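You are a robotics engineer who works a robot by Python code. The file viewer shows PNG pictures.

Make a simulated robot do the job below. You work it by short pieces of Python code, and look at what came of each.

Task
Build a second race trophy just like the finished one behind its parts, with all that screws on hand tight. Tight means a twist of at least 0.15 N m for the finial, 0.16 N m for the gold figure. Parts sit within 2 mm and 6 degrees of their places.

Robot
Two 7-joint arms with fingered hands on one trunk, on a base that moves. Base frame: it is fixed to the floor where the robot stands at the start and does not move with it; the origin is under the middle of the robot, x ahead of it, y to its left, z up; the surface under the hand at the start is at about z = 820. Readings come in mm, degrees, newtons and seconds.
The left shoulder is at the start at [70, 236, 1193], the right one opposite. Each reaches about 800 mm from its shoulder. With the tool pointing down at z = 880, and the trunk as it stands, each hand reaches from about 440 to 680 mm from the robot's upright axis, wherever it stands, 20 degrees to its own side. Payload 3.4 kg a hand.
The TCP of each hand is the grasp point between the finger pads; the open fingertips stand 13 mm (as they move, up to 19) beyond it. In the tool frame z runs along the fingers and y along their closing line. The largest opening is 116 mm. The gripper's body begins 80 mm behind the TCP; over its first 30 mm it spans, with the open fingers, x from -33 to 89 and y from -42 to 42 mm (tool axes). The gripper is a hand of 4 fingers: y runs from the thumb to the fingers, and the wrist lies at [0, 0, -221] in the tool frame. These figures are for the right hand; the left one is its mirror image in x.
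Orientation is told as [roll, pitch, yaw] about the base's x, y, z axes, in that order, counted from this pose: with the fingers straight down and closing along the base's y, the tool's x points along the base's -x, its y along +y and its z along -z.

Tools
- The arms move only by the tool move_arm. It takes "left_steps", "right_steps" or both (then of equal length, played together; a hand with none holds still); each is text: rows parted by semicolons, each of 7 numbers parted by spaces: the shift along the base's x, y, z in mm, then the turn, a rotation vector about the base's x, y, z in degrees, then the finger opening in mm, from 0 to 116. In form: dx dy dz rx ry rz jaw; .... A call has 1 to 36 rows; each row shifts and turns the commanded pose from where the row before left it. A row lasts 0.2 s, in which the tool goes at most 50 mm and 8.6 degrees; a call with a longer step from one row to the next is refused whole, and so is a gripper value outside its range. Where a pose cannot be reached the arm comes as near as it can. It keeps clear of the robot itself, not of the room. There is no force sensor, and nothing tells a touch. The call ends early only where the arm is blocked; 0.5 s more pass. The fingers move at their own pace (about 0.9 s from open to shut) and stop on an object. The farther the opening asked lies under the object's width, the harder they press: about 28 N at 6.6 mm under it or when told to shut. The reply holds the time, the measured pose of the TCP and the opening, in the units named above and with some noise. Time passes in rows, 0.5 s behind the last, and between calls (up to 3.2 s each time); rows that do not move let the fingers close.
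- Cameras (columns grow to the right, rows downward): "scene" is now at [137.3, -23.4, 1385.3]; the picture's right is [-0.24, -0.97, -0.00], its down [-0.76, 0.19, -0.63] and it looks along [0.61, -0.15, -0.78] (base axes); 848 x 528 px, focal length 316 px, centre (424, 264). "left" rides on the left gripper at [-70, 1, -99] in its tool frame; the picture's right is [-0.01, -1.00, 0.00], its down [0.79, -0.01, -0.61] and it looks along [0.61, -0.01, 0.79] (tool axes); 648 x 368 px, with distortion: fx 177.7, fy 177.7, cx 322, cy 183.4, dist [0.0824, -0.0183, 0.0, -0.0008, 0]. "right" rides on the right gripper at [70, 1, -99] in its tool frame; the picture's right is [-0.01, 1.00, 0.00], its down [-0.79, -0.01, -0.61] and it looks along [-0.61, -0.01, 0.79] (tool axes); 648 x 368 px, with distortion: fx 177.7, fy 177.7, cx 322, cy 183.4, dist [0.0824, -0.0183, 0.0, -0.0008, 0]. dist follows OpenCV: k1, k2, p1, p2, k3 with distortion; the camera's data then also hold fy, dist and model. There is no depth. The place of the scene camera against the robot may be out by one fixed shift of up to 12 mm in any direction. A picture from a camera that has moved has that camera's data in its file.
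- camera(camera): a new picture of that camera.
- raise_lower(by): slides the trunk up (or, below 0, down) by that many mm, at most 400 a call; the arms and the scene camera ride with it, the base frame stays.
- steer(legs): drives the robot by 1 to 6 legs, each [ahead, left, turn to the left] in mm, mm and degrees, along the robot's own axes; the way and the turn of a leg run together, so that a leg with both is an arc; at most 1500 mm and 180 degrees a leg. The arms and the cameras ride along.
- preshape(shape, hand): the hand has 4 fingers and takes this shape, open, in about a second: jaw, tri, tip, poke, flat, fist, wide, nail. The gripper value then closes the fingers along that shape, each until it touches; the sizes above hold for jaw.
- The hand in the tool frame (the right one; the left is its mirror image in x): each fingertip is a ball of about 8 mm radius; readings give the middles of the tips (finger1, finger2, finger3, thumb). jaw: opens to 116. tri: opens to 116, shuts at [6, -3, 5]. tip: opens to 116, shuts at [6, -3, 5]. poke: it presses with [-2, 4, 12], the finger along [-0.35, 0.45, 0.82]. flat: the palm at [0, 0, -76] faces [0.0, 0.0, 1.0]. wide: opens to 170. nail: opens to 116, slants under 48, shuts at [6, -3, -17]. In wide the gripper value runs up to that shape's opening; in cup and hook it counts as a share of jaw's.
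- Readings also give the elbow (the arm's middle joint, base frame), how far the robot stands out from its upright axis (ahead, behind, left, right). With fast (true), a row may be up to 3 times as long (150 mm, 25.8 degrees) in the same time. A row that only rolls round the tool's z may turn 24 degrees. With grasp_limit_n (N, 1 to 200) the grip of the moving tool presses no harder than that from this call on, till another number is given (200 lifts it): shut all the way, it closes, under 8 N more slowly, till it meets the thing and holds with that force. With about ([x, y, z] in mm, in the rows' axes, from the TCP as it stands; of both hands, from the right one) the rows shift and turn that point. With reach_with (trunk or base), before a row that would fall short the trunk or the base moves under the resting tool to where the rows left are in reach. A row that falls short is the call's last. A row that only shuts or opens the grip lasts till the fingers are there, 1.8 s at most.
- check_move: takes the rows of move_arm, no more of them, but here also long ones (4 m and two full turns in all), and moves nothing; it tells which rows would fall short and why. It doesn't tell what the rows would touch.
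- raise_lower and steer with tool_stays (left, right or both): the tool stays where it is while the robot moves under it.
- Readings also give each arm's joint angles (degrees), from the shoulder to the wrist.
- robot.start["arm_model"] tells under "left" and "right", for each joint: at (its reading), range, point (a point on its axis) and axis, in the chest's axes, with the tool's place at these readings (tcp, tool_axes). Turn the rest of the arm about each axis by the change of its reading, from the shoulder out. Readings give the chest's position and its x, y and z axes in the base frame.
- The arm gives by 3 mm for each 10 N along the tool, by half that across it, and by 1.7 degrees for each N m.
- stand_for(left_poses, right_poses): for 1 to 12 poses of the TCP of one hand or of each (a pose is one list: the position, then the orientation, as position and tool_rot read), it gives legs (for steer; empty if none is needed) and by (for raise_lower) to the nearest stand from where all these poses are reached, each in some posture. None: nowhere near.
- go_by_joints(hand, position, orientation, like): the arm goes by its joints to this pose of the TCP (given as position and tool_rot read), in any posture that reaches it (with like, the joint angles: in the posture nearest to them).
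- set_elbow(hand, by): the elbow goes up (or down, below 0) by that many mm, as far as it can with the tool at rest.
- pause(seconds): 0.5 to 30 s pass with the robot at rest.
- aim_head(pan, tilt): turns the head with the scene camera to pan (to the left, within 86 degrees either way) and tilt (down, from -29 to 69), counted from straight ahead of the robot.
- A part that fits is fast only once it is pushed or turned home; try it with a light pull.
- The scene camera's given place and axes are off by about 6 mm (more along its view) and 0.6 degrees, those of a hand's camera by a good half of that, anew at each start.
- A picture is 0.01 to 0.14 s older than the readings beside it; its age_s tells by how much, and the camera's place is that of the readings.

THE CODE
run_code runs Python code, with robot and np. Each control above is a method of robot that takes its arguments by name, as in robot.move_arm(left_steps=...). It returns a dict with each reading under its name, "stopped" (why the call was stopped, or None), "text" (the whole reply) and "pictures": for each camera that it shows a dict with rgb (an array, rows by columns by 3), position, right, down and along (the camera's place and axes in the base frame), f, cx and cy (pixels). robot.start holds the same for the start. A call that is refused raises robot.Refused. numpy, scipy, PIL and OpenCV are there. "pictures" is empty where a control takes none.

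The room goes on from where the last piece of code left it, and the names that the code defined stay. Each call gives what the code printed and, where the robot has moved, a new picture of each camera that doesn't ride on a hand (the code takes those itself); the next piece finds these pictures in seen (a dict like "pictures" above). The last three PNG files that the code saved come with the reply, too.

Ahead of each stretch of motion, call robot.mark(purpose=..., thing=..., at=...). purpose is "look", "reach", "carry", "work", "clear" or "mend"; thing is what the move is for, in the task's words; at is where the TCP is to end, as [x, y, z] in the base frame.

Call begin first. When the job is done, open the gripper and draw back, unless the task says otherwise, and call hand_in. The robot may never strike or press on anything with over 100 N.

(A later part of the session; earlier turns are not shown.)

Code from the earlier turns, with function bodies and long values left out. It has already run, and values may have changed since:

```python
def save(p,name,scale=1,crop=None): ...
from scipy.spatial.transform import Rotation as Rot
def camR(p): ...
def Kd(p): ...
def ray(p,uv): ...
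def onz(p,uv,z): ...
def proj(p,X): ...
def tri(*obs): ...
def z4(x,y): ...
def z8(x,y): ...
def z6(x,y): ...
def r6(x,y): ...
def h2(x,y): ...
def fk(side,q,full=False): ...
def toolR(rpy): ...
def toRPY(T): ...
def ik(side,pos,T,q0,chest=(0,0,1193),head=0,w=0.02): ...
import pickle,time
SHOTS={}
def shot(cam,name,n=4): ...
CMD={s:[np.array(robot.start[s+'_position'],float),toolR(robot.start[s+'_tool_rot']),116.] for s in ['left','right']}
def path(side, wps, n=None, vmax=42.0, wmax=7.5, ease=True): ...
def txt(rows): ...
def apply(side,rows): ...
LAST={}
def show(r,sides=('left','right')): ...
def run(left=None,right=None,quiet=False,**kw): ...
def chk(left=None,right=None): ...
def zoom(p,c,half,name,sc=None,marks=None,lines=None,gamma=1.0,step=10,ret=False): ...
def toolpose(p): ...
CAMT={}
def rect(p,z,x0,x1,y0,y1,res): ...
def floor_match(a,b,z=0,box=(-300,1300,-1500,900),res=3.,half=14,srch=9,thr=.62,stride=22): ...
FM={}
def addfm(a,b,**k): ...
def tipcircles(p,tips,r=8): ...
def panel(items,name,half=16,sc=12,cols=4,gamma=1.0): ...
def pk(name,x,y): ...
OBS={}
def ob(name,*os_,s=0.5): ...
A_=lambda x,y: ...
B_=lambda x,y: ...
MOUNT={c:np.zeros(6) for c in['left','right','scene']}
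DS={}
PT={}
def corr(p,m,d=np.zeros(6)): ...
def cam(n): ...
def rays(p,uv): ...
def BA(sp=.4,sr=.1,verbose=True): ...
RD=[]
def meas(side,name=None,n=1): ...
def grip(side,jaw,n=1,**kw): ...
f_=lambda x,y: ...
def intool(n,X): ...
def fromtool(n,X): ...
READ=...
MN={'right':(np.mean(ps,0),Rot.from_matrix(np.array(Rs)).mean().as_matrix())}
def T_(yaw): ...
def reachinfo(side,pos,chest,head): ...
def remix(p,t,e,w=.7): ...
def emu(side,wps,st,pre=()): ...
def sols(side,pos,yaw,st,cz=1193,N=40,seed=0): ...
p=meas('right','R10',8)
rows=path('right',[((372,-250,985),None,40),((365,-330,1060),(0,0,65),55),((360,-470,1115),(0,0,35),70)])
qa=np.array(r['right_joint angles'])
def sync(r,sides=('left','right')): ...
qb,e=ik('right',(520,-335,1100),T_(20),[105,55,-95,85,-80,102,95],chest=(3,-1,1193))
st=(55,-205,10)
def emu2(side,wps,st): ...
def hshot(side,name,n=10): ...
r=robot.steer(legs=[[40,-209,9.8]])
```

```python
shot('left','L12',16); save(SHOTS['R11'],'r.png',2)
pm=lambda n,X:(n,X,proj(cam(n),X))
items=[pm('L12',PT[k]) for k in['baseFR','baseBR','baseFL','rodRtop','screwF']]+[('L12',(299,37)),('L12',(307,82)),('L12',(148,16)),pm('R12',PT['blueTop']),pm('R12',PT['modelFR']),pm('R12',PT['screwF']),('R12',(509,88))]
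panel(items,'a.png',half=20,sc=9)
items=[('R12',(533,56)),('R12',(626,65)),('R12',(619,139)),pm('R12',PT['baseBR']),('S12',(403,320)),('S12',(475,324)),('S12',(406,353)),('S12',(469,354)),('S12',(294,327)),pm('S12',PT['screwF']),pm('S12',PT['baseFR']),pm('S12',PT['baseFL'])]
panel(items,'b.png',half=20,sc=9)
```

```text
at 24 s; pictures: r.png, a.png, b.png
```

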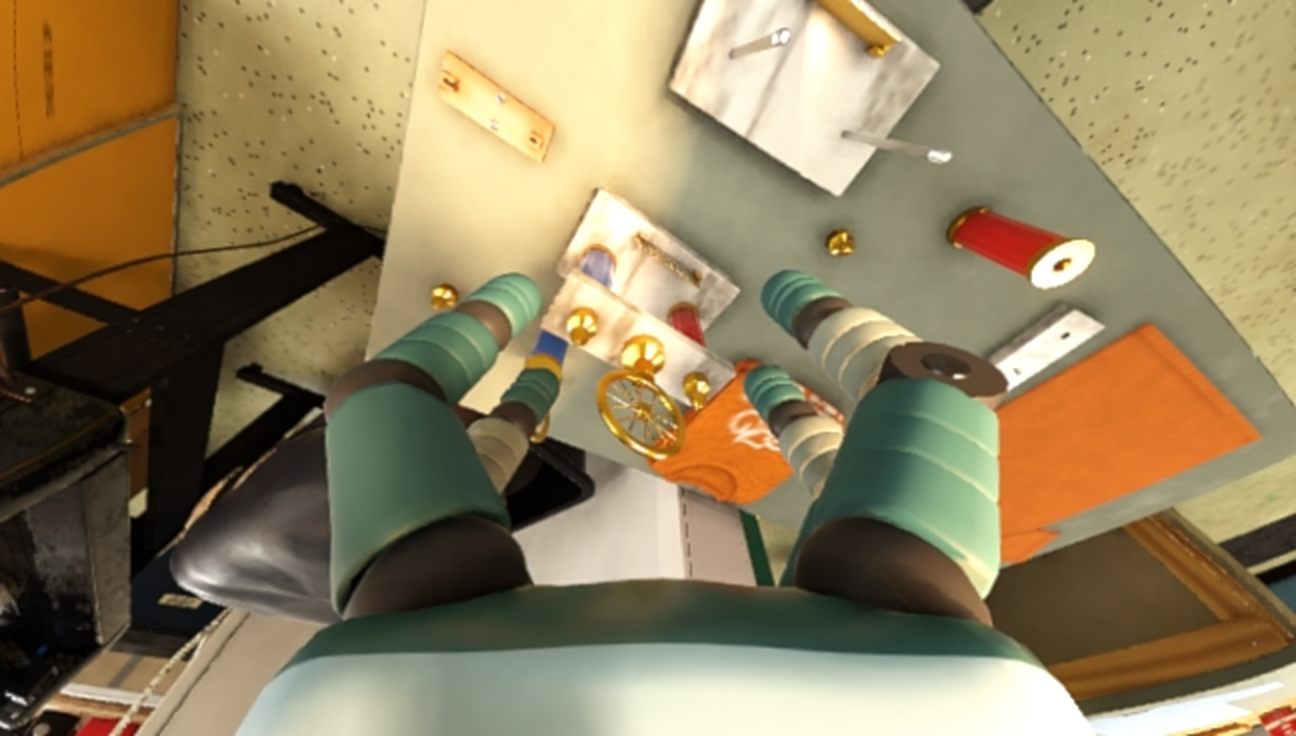

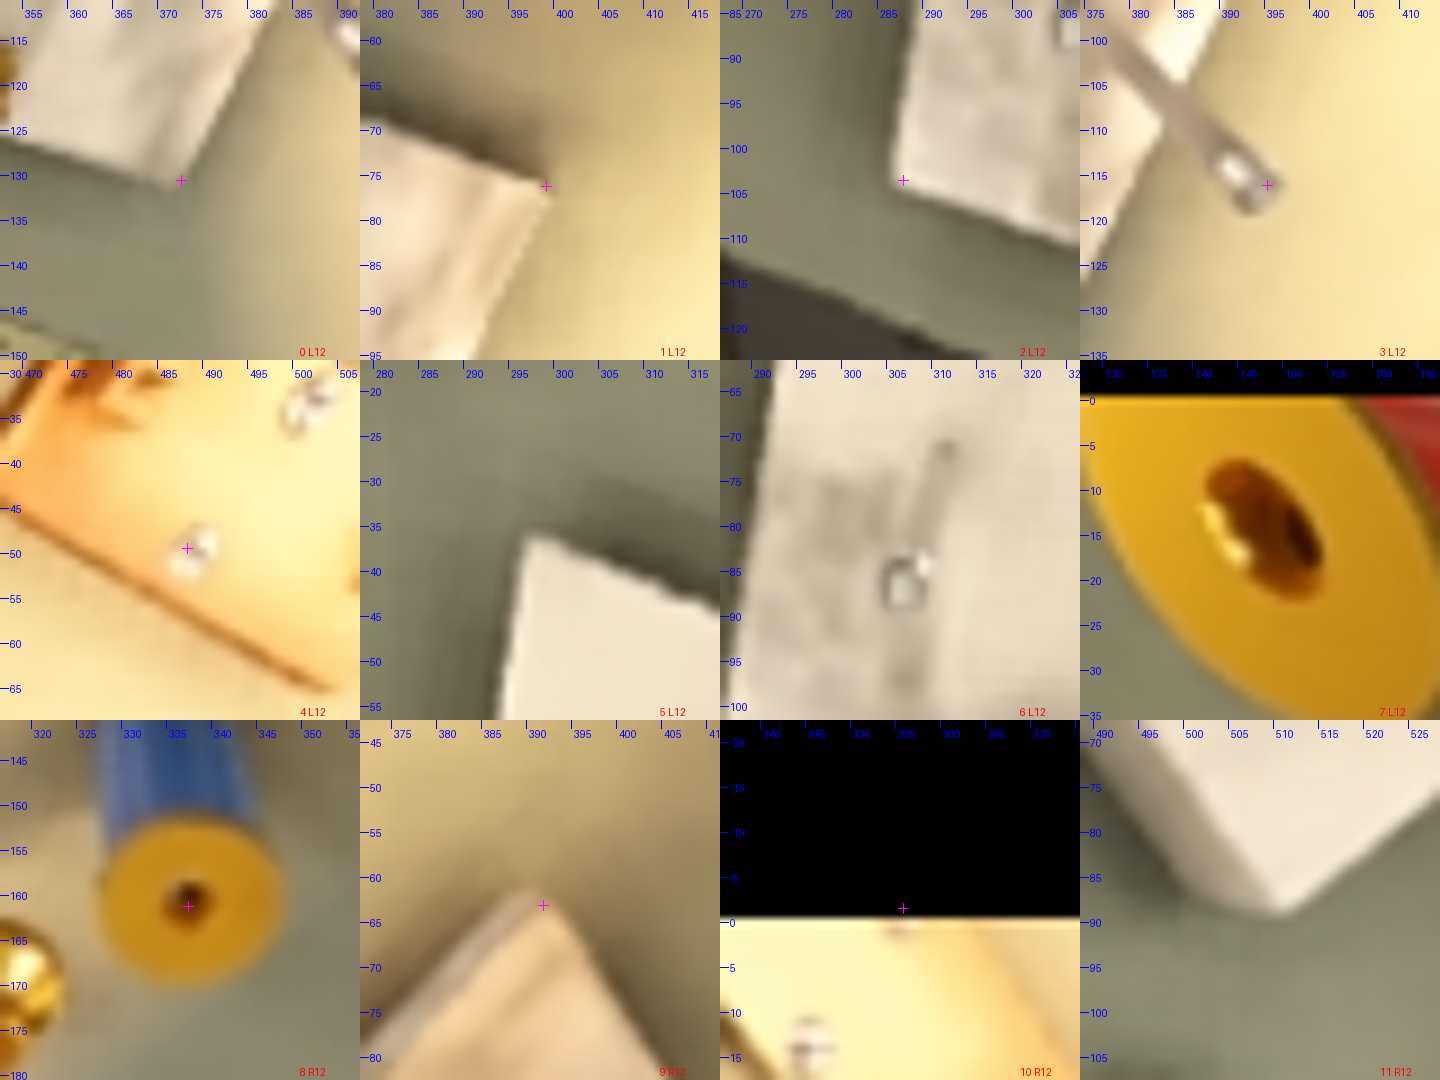

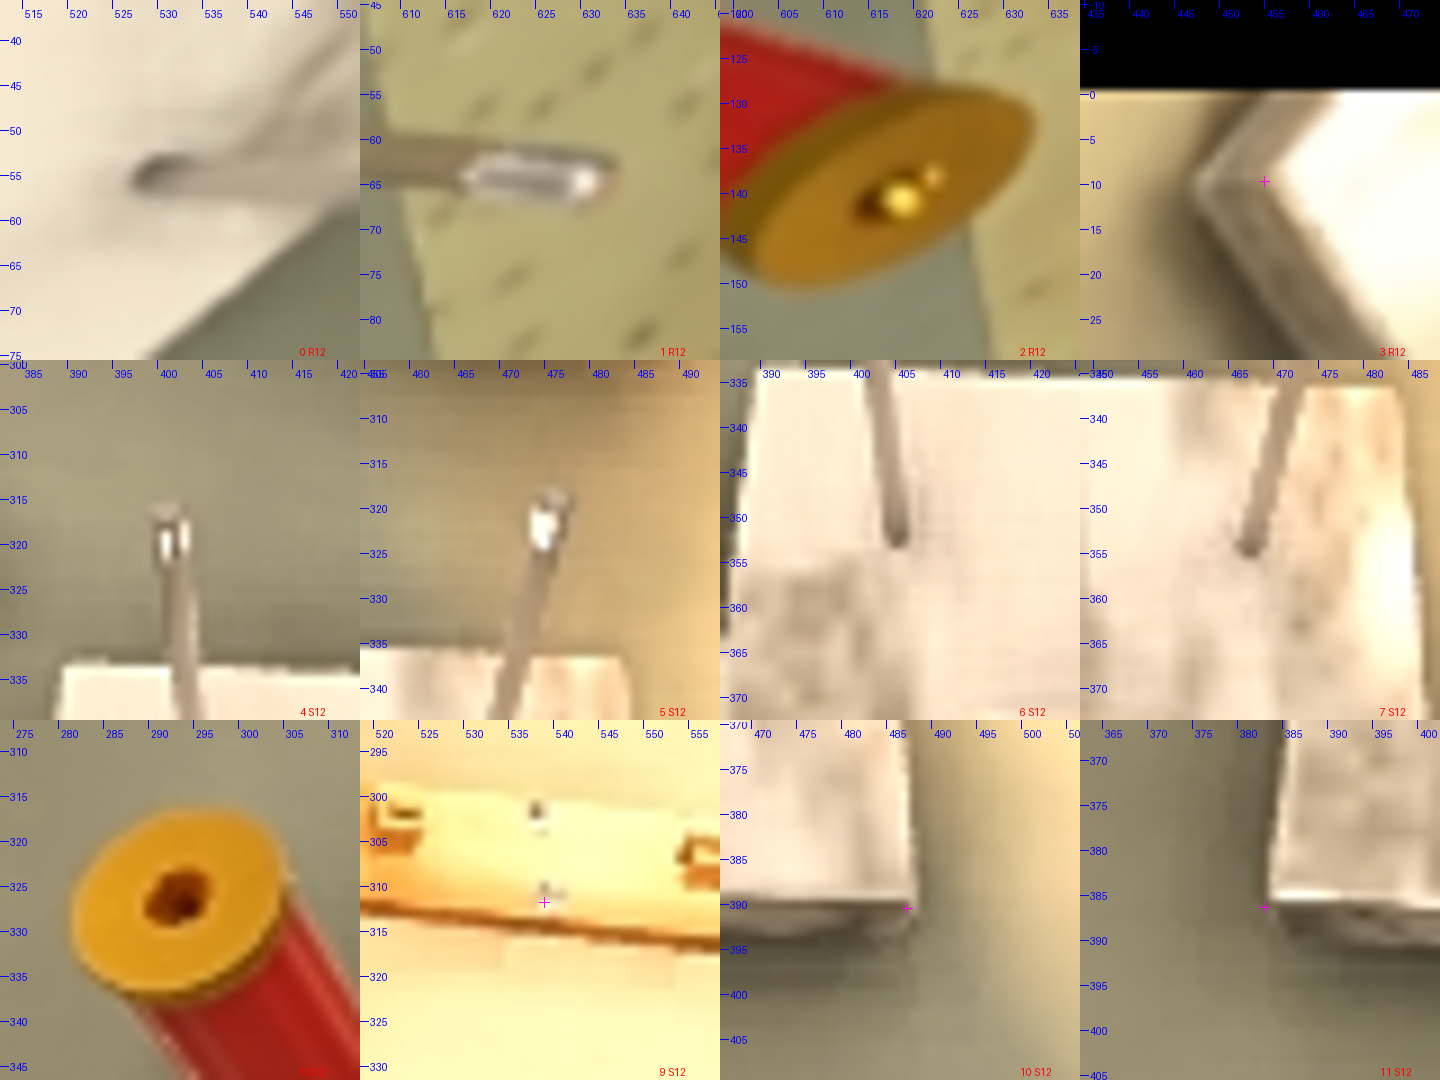

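```python
ob('baseFR',A_(179,192),B_(914,902),s=.7); ob('baseBR',A_(551,187),B_(1268,181),s=.7); ob('baseFL',A_(892,184),B_(1269,899),s=.7)
ob('rodRtop',A_(1258,190),B_(555,499)); OBS['rodRtop'].pop('R0',None)
ob('screwF',A_(192,552),B_(547,896)); ob('screwB',A_(310,406),A_(812,1049),B_(538,813))
ob('baseBL',A_(528,534),A_(1281,912),B_(62,663),('S0',(451.5,292.6)),s=.8)
ob('rodLtop',A_(903,587),B_(600,182),B_(171,519),('L0',(471.5,3.8)))
ob('rodLfoot',A_(944,455),B_(155,174),B_(896,535)); ob('rodRfoot',B_(1249,545))
ob('redTop',A_(1264,530),B_(898,195),B_(178,898),s=.4)
ob('blueTop',A_(189,902),s=.35); ob('modelFR',A_(543,905))
for a,b in [('R12','R11'),('R11','R0'),('R11','S0'),('R12','S12'),('L12','S12'),('L12','L0'),('L12','S0'),('S12','S0'),('L12','R0'),('R11','S12')]: addfm(a,b)
def cleanfm():
    for k,m in list(FM.items()):
        if SHOTS[k[0]]['cam']==SHOTS[k[1]]['cam'] and np.linalg.norm(SHOTS[k[0]]['position']-SHOTS[k[1]]['position'])<60: FM.pop(k); continue
        X=np.array([onz(cam(k[0]),q[:2],0) for q in m]); e=np.linalg.norm(proj(cam(k[1]),X)-m[:,2:4]-np.median(proj(cam(k[1]),X)-m[:,2:4],0),axis=1)
        FM[k]=m[e<1.0]
        if len(FM[k])<3: FM.pop(k)
cleanfm()
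ob('rodRtop',('R11',h2(780,38)),s=1.); ob('rodLtop',('R11',h2(942,156)),s=1.); ob('redTop',('R11',h2(1062,264)),s=.8); ob('screwF',('R11',h2(501,99)),s=.8)
t0=time.time(); BA(sp=.4); print(time.time()-t0)
print([ (d[1], np.round(np.degrees(Rot.from_matrix(d[2]@CAMT['left'][1]).as_rotvec()),2).tolist()) for d in RD if d[0]=='left'])
```

```text
R12 R11 21 [ 0.8 -0.6] [1.4 4.4]
R11 R0 14 [-1.1  3.9] [0.7 0.6]
R11 S0 13 [-3.  6.] [0.2 1.3]
R12 S12 16 [-2.2  2.4] [0.5 0.6]
L12 S12 12 [-1.8 -9. ] [0.9 2.1]
L12 L0 37 [ 2.6 -5.6] [1.3 1.3]
L12 S0 26 [-1.4 -6.3] [1.2 2. ]
S12 S0 103 [1.3 2.5] [0.8 1.1]
L12 R0 25 [ 2.2 -2.1] [0.9 0.5]
R11 S12 36 [-3.3  2.2] [0.6 1.1]
left [-0.34, 2.09, 3.84, 0.19, 0.18, 0.18] sd [0.65, 0.88, 0.87, 0.1, 0.1, 0.11]
right [-0.71, 0.2, -0.04, -0.05, -0.18, 0.08] sd [0.39, 0.46, 0.84, 0.08, 0.09, 0.08]
scene [4.66, 6.25, 7.41, 0.54, 0.15, 0.3] sd [0.85, 0.91, 1.17, 0.09, 0.1, 0.09]
L0 [0.29, -0.01, 0.5, 0.04, 0.03, -0.06]
L12 [-0.37, -0.03, -0.54, -0.05, -0.06, 0.06]
R0 [0.25, -0.01, 0.19, -0.03, -0.08, -0.04]
R1 [0.26, 0.15, 0.39, -0.01, 0.05, -0.1]
R11 [-0.23, 0.37, 0.23, 0.05, -0.04, 0.03]
R12 [0.12, -0.09, -0.26, -0.01, -0.04, 0.04]
R2 [0.03, 0.07, -0.43, -0.03, 0.04, 0.03]
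R3 [-0.31, -0.07, 0.05, 0.02, 0.03, 0.02]
R6 [-0.04, -0.34, -0.12, -0.08, -0.02, 0.02]
R8 [-0.12, 0.13, 0.15, 0.04, 0.02, 0.02]
R9 [0.15, -0.1, -0.05, -0.03, -0.02, -0.02]
S0 [0.24, -0.35, -0.0, 0.0, -0.01, -0.01]
S12 [-0.31, 0.3, 0.11, -0.0, 0.01, -0.0]
S2 [0.0, -0.02, -0.12, -0.0, -0.02, -0.0]
screwF [ 501.6 -466.7  828.6] {'L12': [-0.5, 0.0], 'R0': [-0.2, 0.0], 'R1': [-0.2, 0.1], 'R11': [0.1, -0.6], 'R2': [-0.2, -0.0], 'R3': [0.1, 0.1], 'S0': [0.0, -0.1], 'S12': [0.1, 0.2]}
npTR [ 504.2 -503.8  857.2] {'R0': [-0.5, -0.3], 'R1': [0.5, 0.7], 'R2': [-0.0, 0.4], 'R3': [-0.0, -0.5], 'S0': [0.4, -0.3]}
npTL [ 519.6 -433.6  858. ] {'R0': [0.1, -0.2], 'R1': [0.2, 0.2], 'R2': [0.1, -0.3], 'R3': [-0.0, -0.0], 'S0': [-0.1, -0.5]}
tableFR [ 271.4 -479.9  819.7] {'L0': [0.1, -0.3], 'R0': [0.0, -0.1], 'R2': [0.1, -0.0], 'S0': [-0.5, 0.2]}
baseFR [ 355.7 -328.6  844. ] {'L0': [-0.6, 0.2], 'L12': [-0.4, -0.7], 'R0': [0.2, 0.7], 'R1': [0.1, 0.2], 'R6': [0.3, -1.5], 'S0': [-0.2, -0.3], 'S12': [-0.3, 0.2]}
blueTop [ 693.9 -384.9  920.4] {'R0': [-0.2, 0.6], 'R1': [-0.3, -0.3], 'R12': [0.0, 0.1], 'R2': [0.4, -0.0], 'S0': [0.2, -0.8]}
modelFR [ 534.  -374.3  842.7] {'R0': [0.0, -0.2], 'R1': [-0.6, -0.3], 'R12': [0.3, -0.2], 'R2': [-0.2, 0.2], 'R3': [0.0, 0.1], 'S0': [-0.2, 0.1]}
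clipR [ 375.3 -279.2  850.9] {'L0': [0.1, -0.1], 'R0': [-0.6, -0.3], 'R1': [-0.0, 0.1], 'R6': [0.2, 0.2], 'S0': [-0.1, -0.1]}
clipL [ 383.8 -210.6  852.1] {'L0': [0.0, 0.2], 'R0': [-0.2, 0.1], 'S0': [-0.3, -0.1]}
screwB [ 521.8 -471.2  829.3] {'L12': [-0.1, -0.3], 'R12': [-0.2, -0.1], 'R2': [-0.1, -0.1], 'R3': [0.1, 0.2], 'S12': [0.2, 0.4]}
baseBR [ 449.7 -339.7  843.2] {'L12': [-1.1, 0.1], 'R0': [-0.2, -0.1], 'R12': [-0.1, -0.0], 'R6': [-0.6, 0.1], 'S0': [0.4, 1.2]}
baseFL [ 377.2 -158.6  844.3] {'L0': [-0.4, -0.6], 'L12': [0.1, -0.1], 'R0': [-0.1, 0.3], 'R6': [0.0, -0.1], 'R8': [0.3, 0.5], 'R9': [-0.2, -0.2], 'S0': [0.7, 0.1], 'S12': [0.0, 0.4]}
rodRfoot [ 417.9 -305.5  846.1] {'L0': [0.0, 0.1], 'R0': [-0.4, -0.2], 'R6': [-0.2, 0.2], 'R9': [-0.1, -0.0], 'S0': [-0.0, 0.1], 'S12': [0.1, 0.4]}
rodRtop [ 418.6 -305.2  969.6] {'L0': [0.2, -0.2], 'L12': [0.3, -0.0], 'R11': [2.0, -0.2], 'R6': [0.1, -0.1], 'S0': [0.5, -1.1], 'S12': [-0.3, 0.1]}
rodLfoot [ 432.1 -196.7  845.8] {'L0': [-0.1, -0.1], 'L12': [0.1, 0.4], 'R12': [-0.1, 0.0], 'S0': [-0.0, -0.3], 'S12': [-0.1, 0.1]}
mnpTL [ 579.2 -260.3  874.2] {'R0': [0.2, 0.7], 'R1': [0.3, -0.1], 'R2': [0.1, -0.4], 'S0': [0.1, -0.4]}
mnpTR [ 560.5 -328.9  873.3] {'R0': [0.2, 0.1], 'R2': [-0.1, 0.0], 'S0': [0.2, 0.3]}
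modelFL [ 579.7 -207.1  843.1] {'R0': [-0.2, -0.0], 'R1': [0.2, 0.3], 'R2': [-0.0, -0.2]}
baseBL [ 471.6 -170.3  844.2] {'L12': [0.1, 0.2], 'R12': [0.1, 0.6], 'S0': [-0.1, 0.2], 'S12': [0.2, 0.1]}
rodLtop [ 431.9 -197.   969. ] {'L0': [0.1, -0.0], 'L12': [0.1, 0.3], 'R11': [1.2, 0.0], 'R12': [-0.4, -0.2], 'S12': [-0.5, -0.2]}
redTop [457.7 -22.6 921.6] {'L12': [0.1, 0.1], 'R11': [-0.4, 0.5], 'R12': [0.0, -0.0], 'S12': [-0.2, -0.1]}
{('R0', 'R1'): np.float64(0.09), ('R0', 'S0'): np.float64(0.1), ('R0', 'S2'): np.float64(0.08), ('R0', 'L0'): np.float64(0.04), ('R1', 'L0'): np.float64(0.08), ('R2', 'L0'): np.float64(0.1), ('S0', 'L0'): np.float64(0.1), ('S2', 'L0'): np.float64(0.09), ('R12', 'R11'): np.float64(0.05), ('R11', 'R0'): np.float64(0.1), ('R11', 'S0'): np.float64(0.04), ('R12', 'S12'): np.float64(0.04), ('L12', 'S12'): np.float64(0.11), ('L12', 'L0'): np.float64(0.05), ('L12', 'S0'): np.float64(0.07), ('S12', 'S0'): np.float64(0.05), ('L12', 'R0'): np.float64(0.06), ('R11', 'S12'): np.float64(0.05), 'tips': [[-1.8, -0.4], [-0.3, -0.4], [0.3, -0.4], [-0.9, -0.1]]}
30.395469188690186
[(array([-69.1,  -0.5, -97.5]), [-0.07, -0.04, 0.01]), (array([-71.2,   0.7, -99.9]), [-0.14, 0.08, 0.06])]
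at 24 s; pictures: none, as the robot has not moved
```

```python
dl=[d for d in RD if d[0]=='left']
MN['left']=(np.mean([d[1] for d in dl],0),Rot.from_matrix(np.array([d[2] for d in dl])).mean().as_matrix())
a,Rm=MN['left']; CAMT['left']=(-Rm.T@a,Rm.T)
READ['L0']=(robot.start['left_position'],robot.start['left_tool_rot'])
for n in['L0','L12']: remix(SHOTS[n],*READ[n])
robot.mark(purpose='reach',thing='blue column',at=[694,-385,910])
r=robot.preshape(shape='tri',hand='right'); CMD['right'][2]=116; show(r,['right']); print(r['right_fingertips'])
hshot('right','R13',4); save(SHOTS['R13'],'r.png',2)
```

```text
right [626.2, -451.2, 1099.3] [0.2, -0.1, 29.4] open 115.5 | cmd [ 625.6 -452.3 1100.2] [ 0.3 -0.1 29.3] q [108.5, 54.9, -93.2, 81.4, -81.1, 103.1, 97.3]
t 25.1 chest [61.0, -207.5, 1193.2]
[[19.1, 64.7, 5.0], [-19.5, 64.8, 5.4], [-19.1, -66.1, 4.7], [19.3, -66.3, 4.8]]
at 25 s; pictures: scene, r.png
```

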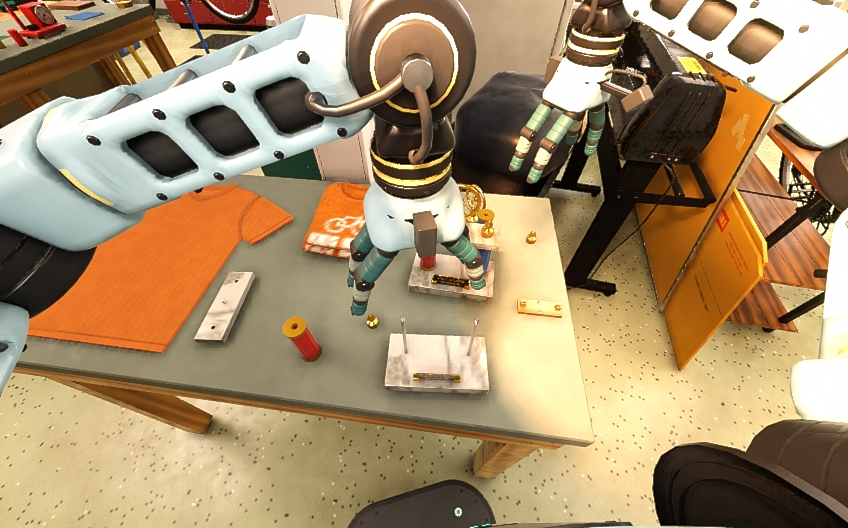

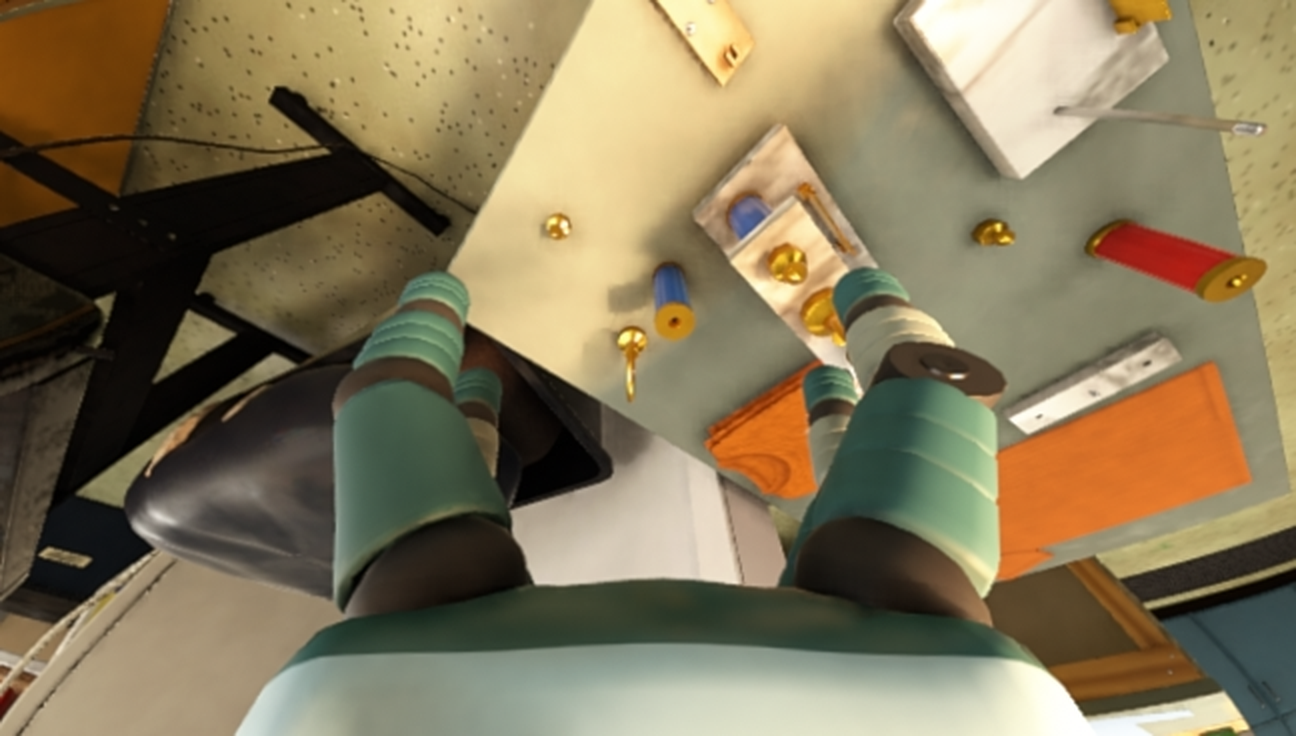

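```python
def both(lw,rw,**k):
    nl=len(path('left',lw,**k)); nr=len(path('right',rw,**k)); n=max(nl,nr)
    return path('left',lw,n=n,**k),path('right',rw,n=n,**k)
lr,rr=both([((445,-70,1030),(0,0,9),75),((457.7,-22.6,962),(0,0,9),56)],[((678,-408,1055),(0,0,30),60),((694,-385,962),(0,0,30),56)])
chk(lr,rr)
robot.mark(purpose='reach',thing='blue column and red column',at=[694,-385,910])
r=run(lr,rr); print(r['left_fingertips'],r['right_fingertips'])
hshot('right','R14'); hshot('left','L14'); shot('scene','S14',6)
save(SHOTS['R14'],'r.png',2); save(SHOTS['L14'],'l.png',2)
```

```text
every row is in reach
left fingertips at the last pose, as now bent (base frame): [[465.0, 48.0, 958.0], [428.0, 42.0, 958.0], [448.0, -88.0, 958.0], [486.0, -83.0, 958.0]]
right fingertips at the last pose, as now bent (base frame): [[645.0, -337.0, 956.0], [678.0, -317.0, 956.0], [744.0, -432.0, 957.0], [711.0, -451.0, 957.0]]
left [458.3, -18.7, 963.5] [0.0, -0.1, 9.0] open 55.6 | cmd [457.7 -22.6 962. ] [0. 0. 9.] q [86.0, 41.5, -87.4, 112.1, -93.0, 90.9, -20.0]
right [694.7, -382.9, 962.2] [-0.3, 0.0, 30.0] open 55.5 | cmd [ 694. -385.  962.] [ 0.  0. 30.] q [92.4, 36.5, -96.6, 60.9, -86.2, 86.2, 93.7]
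t 27.8 chest [62.9, -204.9, 1195.2]
[[-19.6, 35.8, 5.5], [18.5, 35.8, 5.5], [19.4, -35.8, 4.5], [-18.5, -36.1, 4.9]] [[18.6, 36.1, 3.7], [-19.3, 35.6, 4.2], [-19.1, -35.7, 5.4], [18.7, -35.8, 5.2]]
at 28 s; pictures: scene, r.png, l.png
```

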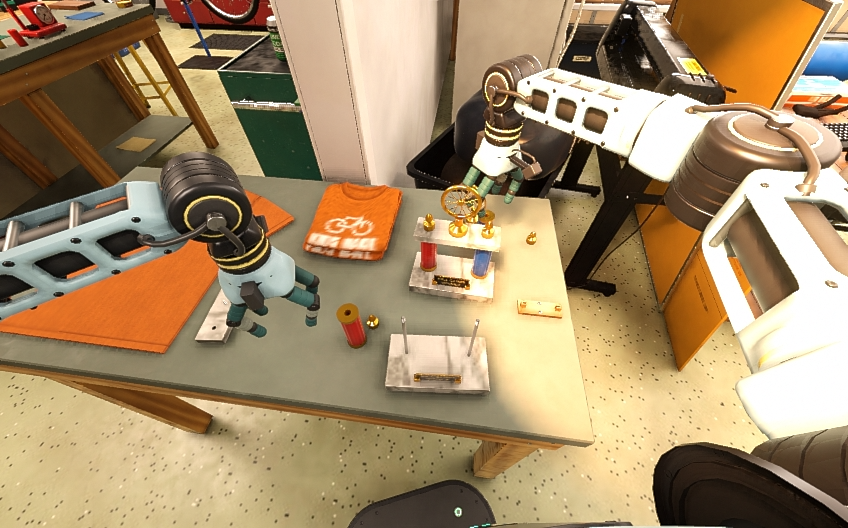

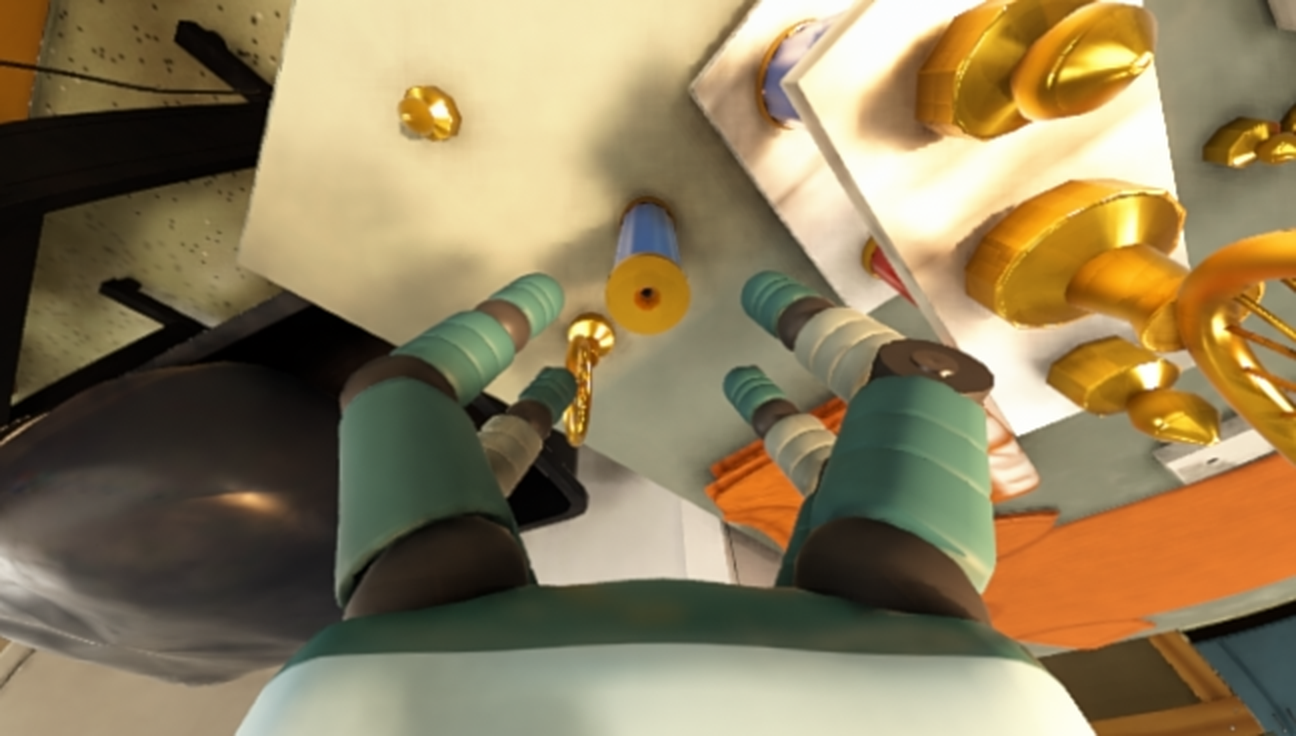

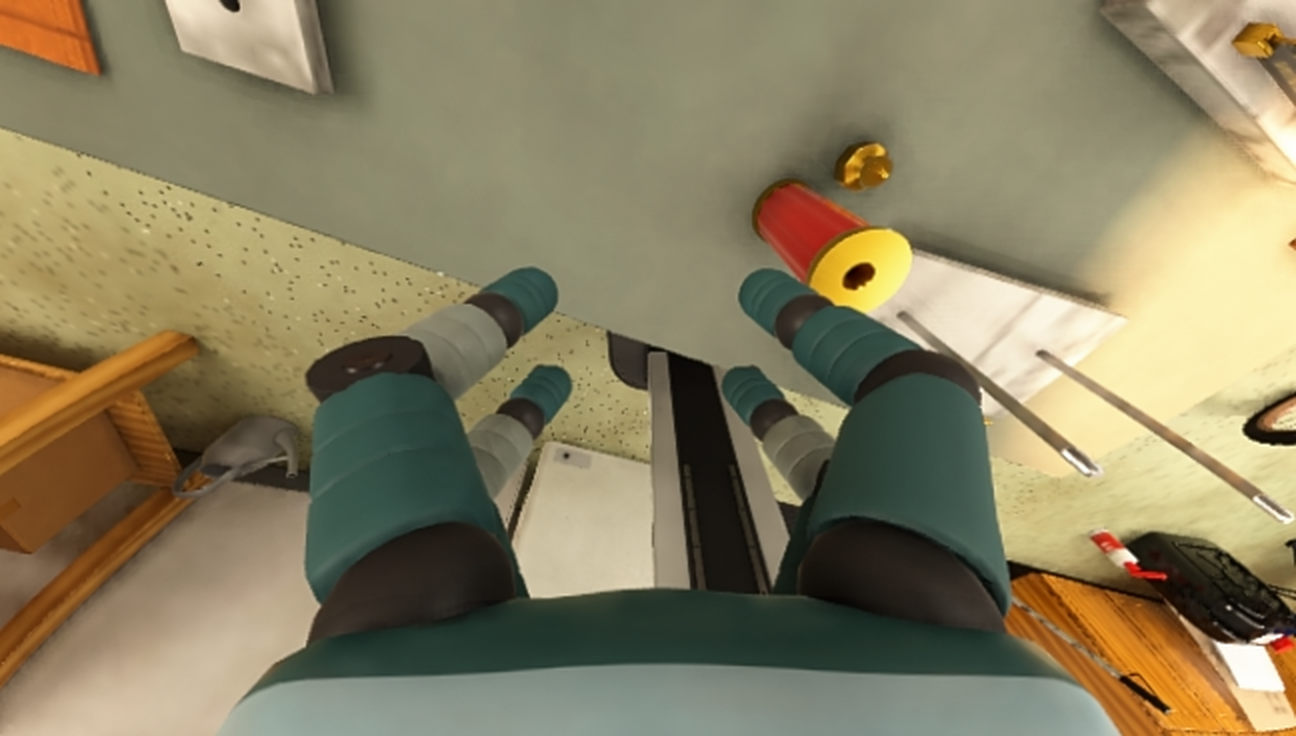

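```python
shot('scene','S14',10)
zoom('S14',(380,300),(190,110),'c.png',sc=4,step=20)
items=[('L14',(429,138)),('S14',(347,313)),('L14',(432,83)),('S14',(373,321)),('S12',(372,321)),('R14',(324,147)),('R14',(215,57)),('L14',(546,234)),('L14',(640,256)),('L14',(453,159)),('L14',(522,177)),('R14',(295,167))]
panel(items,'a.png',half=20,sc=9)
zoom('R14',(555,120),(92,120),'b.png')
```

```text
c.png u=189.5+x/4, v=189.5+y/4
b.png u=462.5+x/4, v=-0.5+y/4
at 28 s; pictures: c.png, a.png, b.png
```

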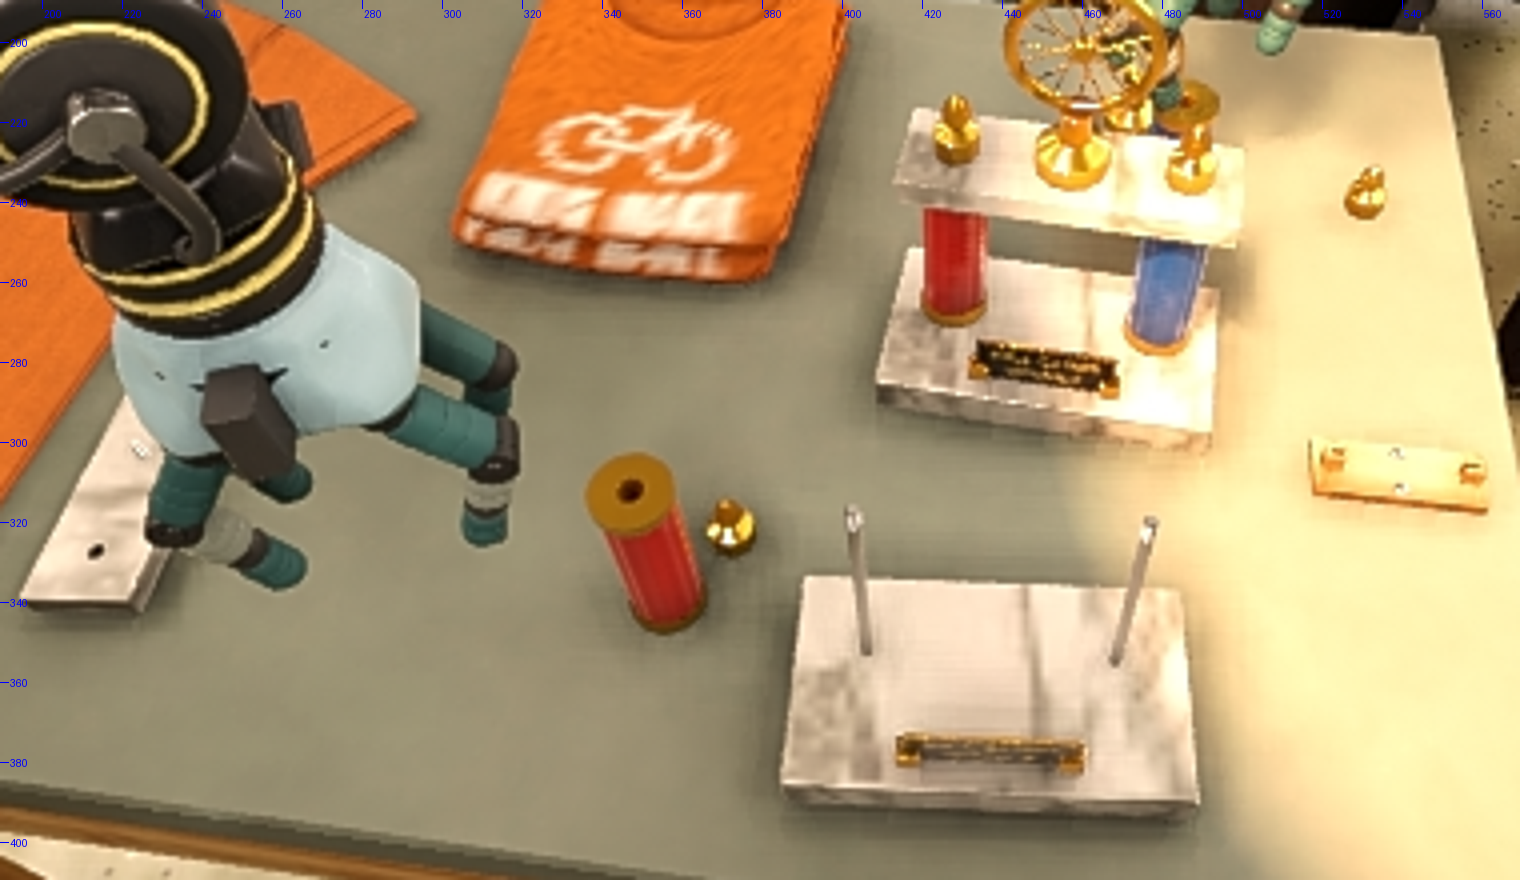

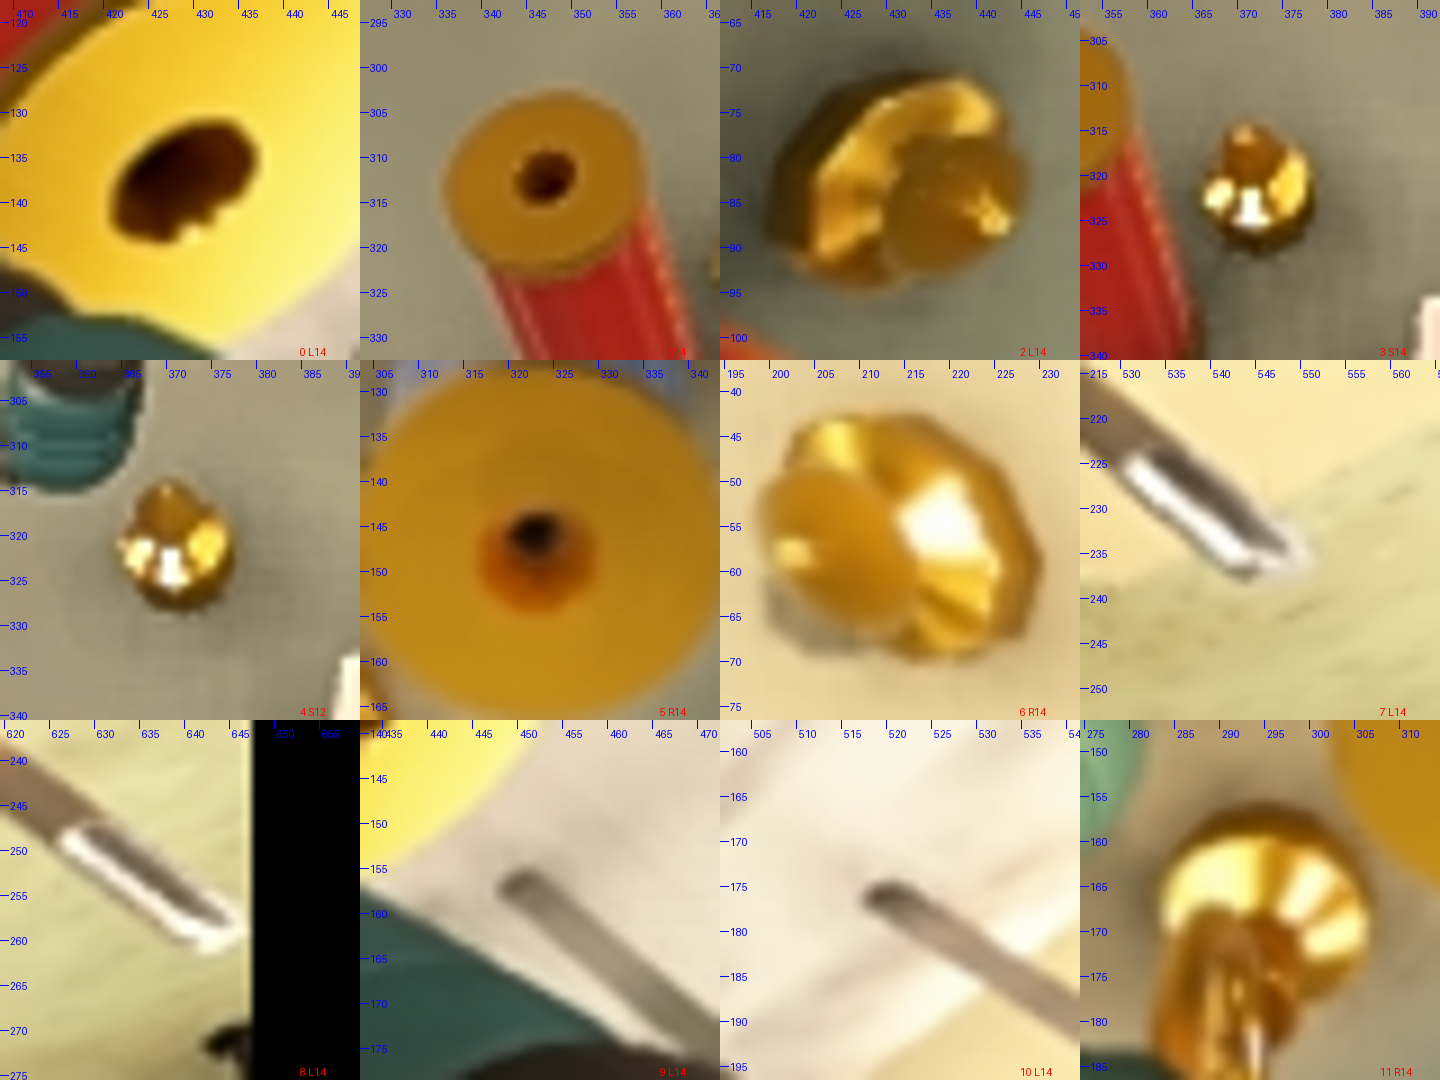

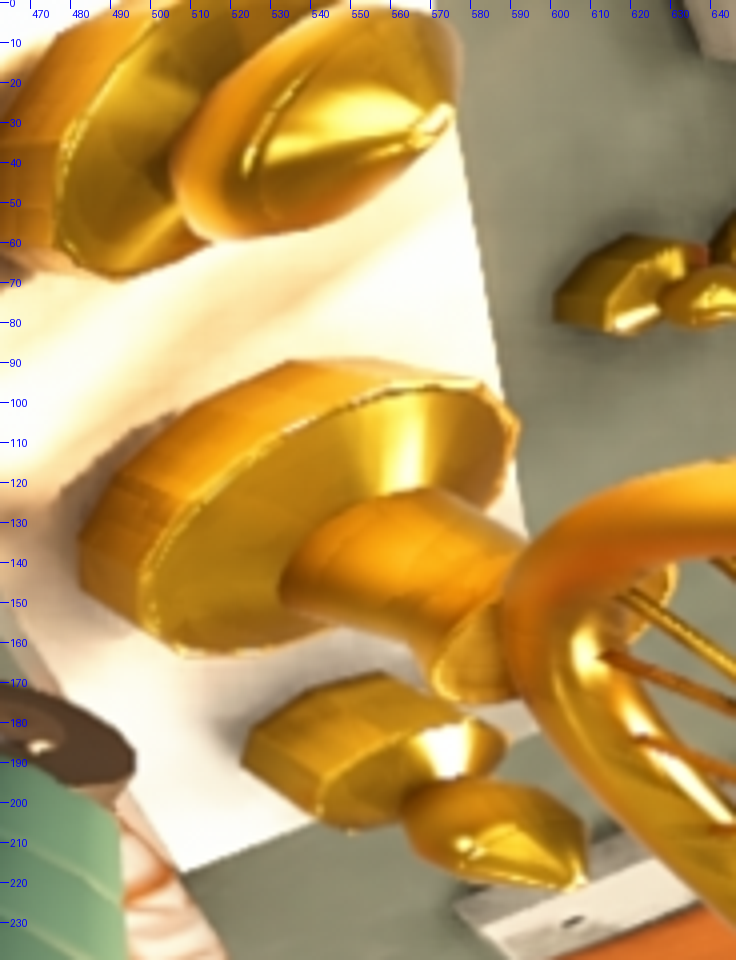

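```python
ob('redTop2',A_(186,183),A_(545,178),s=.35); ob('blueTop',A_(537,559),s=.35)
ob('rodLtop',A_(1290,556),('S14',(189.5+852/4,189.5+511/4)),s=.7); ob('rodRtop',A_(222,939),('S14',(189.5+1151/4,189.5+522/4)),s=.7)
ob('rodLfoot',A_(522,887),s=.7); ob('rodRfoot',A_(888,898),s=.7)
ob('screwF',('S14',(189.5+1401/4,189.5+489/4))); ob('screwB',('S14',(189.5+1397/4,189.5+453/4)))
ob('fin1tip',A_(997,223),A_(1243,133),A_(167,490),s=.7)
ob('fin2tip',A_(783,553),('R2',(87.5,145)),s=.7)
for a,b in [('R14','R12'),('R14','S14'),('L14','L12'),('L14','S14'),('S14','S0'),('L14','L0')]: addfm(a,b)
cleanfm()
for k in list(FM):
    if 'S2' in k: FM.pop(k)
t,T=toolpose(SHOTS['L14'])
t0=time.time(); BA(sp=.4,verbose=False); print(time.time()-t0)
print({c:np.round(m,2).tolist() for c,m in MOUNT.items()})
for k in['redTop2','blueTop','rodLtop','rodRtop','rodLfoot','rodRfoot','fin1tip','fin2tip']: print(k,PT[k])
for n in['L14','R14','S14']: print(n,np.round(DS[n],2).tolist())
def circ(c,r,n=48,a0=0): return np.array([[c[0]+r*np.cos(a),c[1]+r*np.sin(a),c[2]] for a in a0+np.linspace(0,2*np.pi,n+1)])
def tipc(n,r=8):
    p=cam(n); t,T=toolpose(corr(SHOTS[n],np.zeros(6),DS.get(n,np.zeros(6)))); out=[]
    for q in SHOTS[n]['tips']:
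        c=t+T@q; v=c-p['position']; v/=np.linalg.norm(v); e1=np.cross(v,[1,0.3,0]); e1/=np.linalg.norm(e1); e2=np.cross(v,e1)
        out.append(proj(p,[c+r*(np.cos(a)*e1+np.sin(a)*e2) for a in np.linspace(0,2*np.pi,33)]))
    return out
b=PT['blueTop']; q=PT['redTop2']
zoom('R14',(325,150),(80,60),'a.png',lines=tipc('R14')+[proj(cam('R14'),circ(b,18)),proj(cam('R14'),circ([b[0],b[1],820.5],18))])
zoom('L14',(360,145),(110,65),'b.png',lines=tipc('L14')+[proj(cam('L14'),circ(q,18)),proj(cam('L14'),circ([q[0],q[1],820.5],18))])
f=PT['fin2tip']
zoom('R14',(215,57),25,'c.png',lines=[proj(cam('R14'),circ([f[0],f[1],z],12)) for z in(820.5,832)],step=5,sc=16)
```

```text
L14 L12 17 [-0.8  0.9] [0.7 0.5]
S14 S0 104 [1.3 2.4] [0.8 1.1]
L14 L0 4 [ 0.7 -0.6] [0.4 0.7]
34.56141424179077
{'left': [-0.4, 2.32, 3.44, 0.21, 0.15, 0.23], 'right': [-0.83, 0.15, -0.17, -0.08, -0.19, 0.13], 'scene': [4.75, 6.07, 6.87, 0.55, 0.13, 0.37]}
redTop2 [ 477.7 -104.   920.7]
blueTop [ 694.  -384.9  920.7]
rodLtop [ 432.4 -197.1  969.4]
rodRtop [ 418.6 -305.3  970. ]
rodLfoot [ 432.4 -196.6  846. ]
rodRfoot [ 418.1 -305.5  846.1]
fin1tip [ 507.2 -134.   854.7]
fin2tip [ 699.1 -509.3  855.4]
L14 [-0.23, 0.04, -0.23, -0.03, 0.0, 0.0]
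R14 [0.01, -0.13, -0.11, -0.0, 0.01, -0.02]
S14 [-0.12, 0.04, -0.02, -0.0, 0.0, 0.01]
a.png u=244.5+x/6, v=89.5+y/6
b.png u=249.5+x/5, v=79.5+y/5
c.png u=189.5+x/16, v=31.5+y/16
at 28 s; pictures: a.png, b.png, c.png
```

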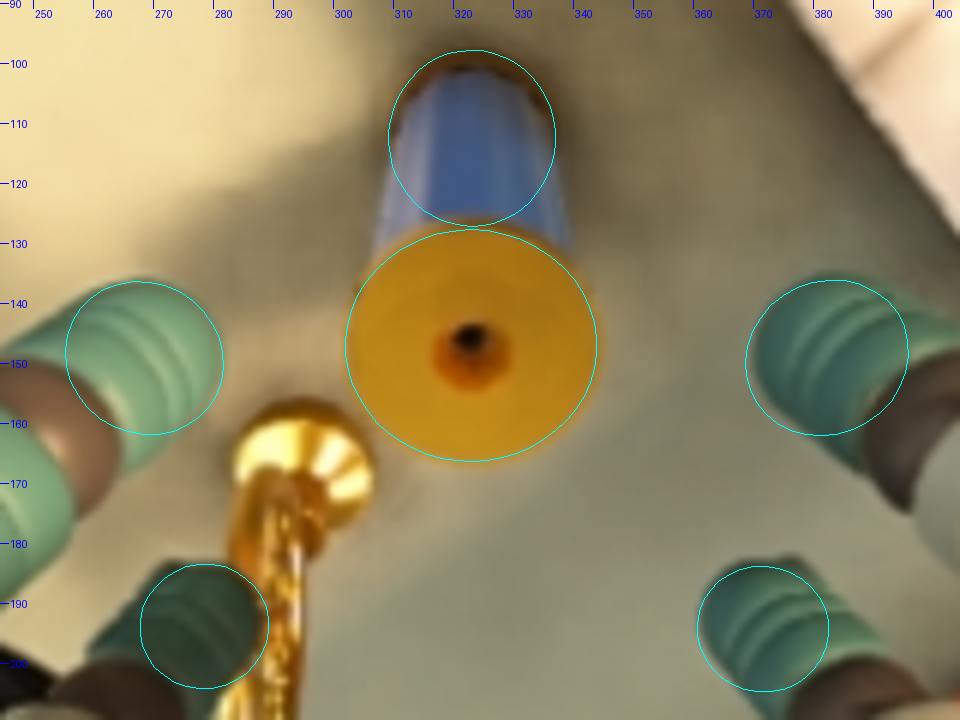

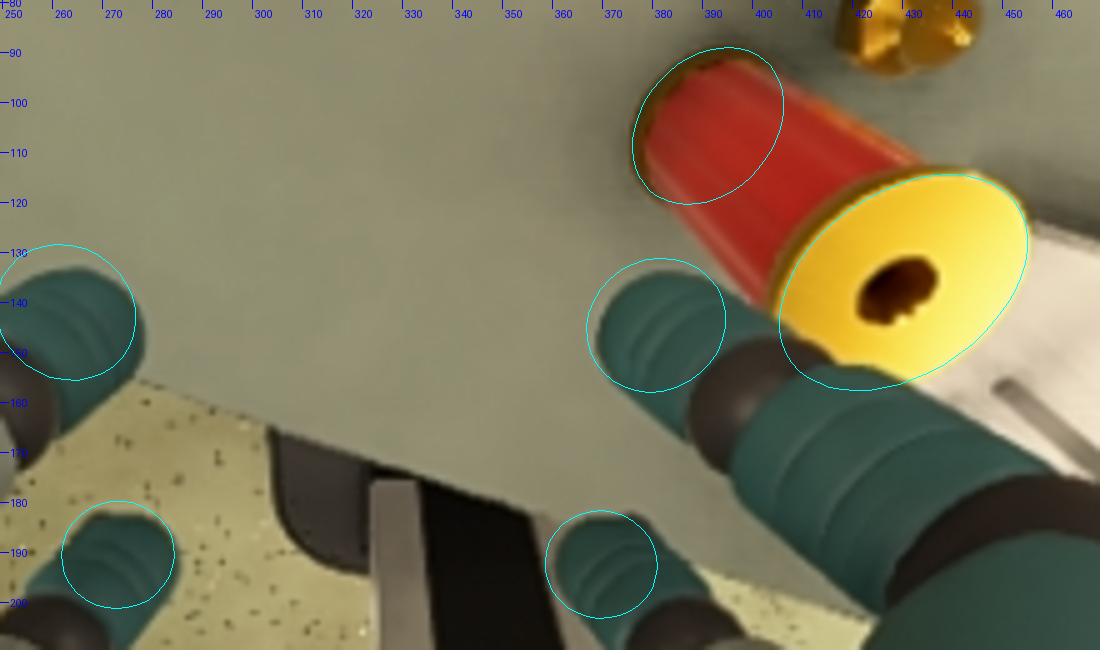

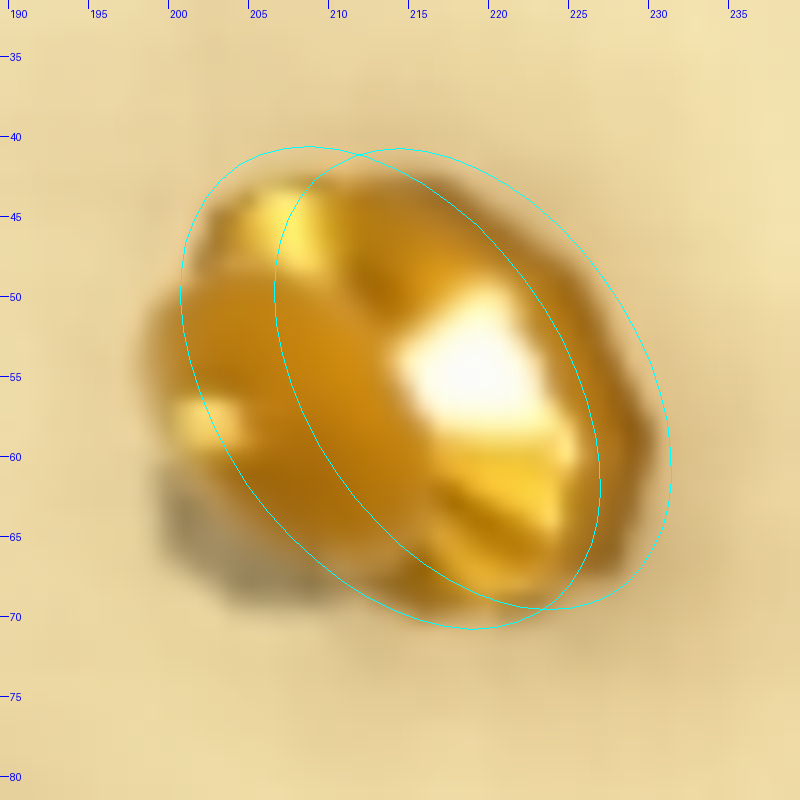

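```python
def off(side): return CMD[side][0]-np.array(LAST[side+'_position'])
ol,orr=off('left'),off('right'); print(ol,orr)
lw=[(np.array([476,-98,950])+ol,(0,0,19),38),(np.array([478.5,-103.5,935])+ol,(0,0,20),36),(np.array([478.5,-103.5,909])+ol,(0,0,20),36)]
rw=[(np.array([694,-385,935])+orr,(0,0,30),36),(np.array([694,-385,909])+orr,(0,0,30),36)]
lr,rr=both(lw,rw,vmax=25)
robot.mark(purpose='reach',thing='red column and blue column',at=[478,-104,909])
r=run(lr,rr); print(r['left_fingertips'],r['right_fingertips'])
hshot('right','R15'); hshot('left','L15'); shot('scene','S15',6)
zoom('R15',(325,165),(80,70),'a.png',lines=tipc('R15')+[proj(cam('R15'),circ(b,18)),proj(cam('R15'),circ([b[0],b[1],820.5],18))])
zoom('L15',(325,165),(80,70),'b.png',lines=tipc('L15')+[proj(cam('L15'),circ(q,18)),proj(cam('L15'),circ([q[0],q[1],820.5],18))])
```

```text
[-0.6 -3.9 -1.5] [-0.7 -2.1 -0.2]
left [478.2, -106.2, 908.7] [-0.1, -0.1, 20.0] open 36.6 | cmd [ 477.9 -107.4  907.5] [ 0.  0. 20.] q [82.3, 23.3, -92.5, 99.3, -98.0, 85.5, -3.0]
right [693.4, -386.1, 909.6] [-0.3, 0.0, 30.0] open 35.9 | cmd [ 693.3 -387.1  908.8] [ 0.  0. 30.] q [87.3, 36.0, -97.6, 59.8, -87.7, 80.7, 93.3]
t 29.6 chest [61.1, -207.6, 1193.6]
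[[-18.2, 26.2, 3.9], [18.9, 26.0, 4.7], [18.8, -25.8, 3.7], [-18.9, -26.0, 4.7]] [[19.0, 25.8, 5.1], [-19.5, 25.6, 5.3], [-19.0, -26.3, 5.1], [19.4, -26.0, 5.0]]
a.png u=244.5+x/6, v=94.5+y/6
b.png u=244.5+x/6, v=94.5+y/6
at 30 s; pictures: scene, a.png, b.png
```

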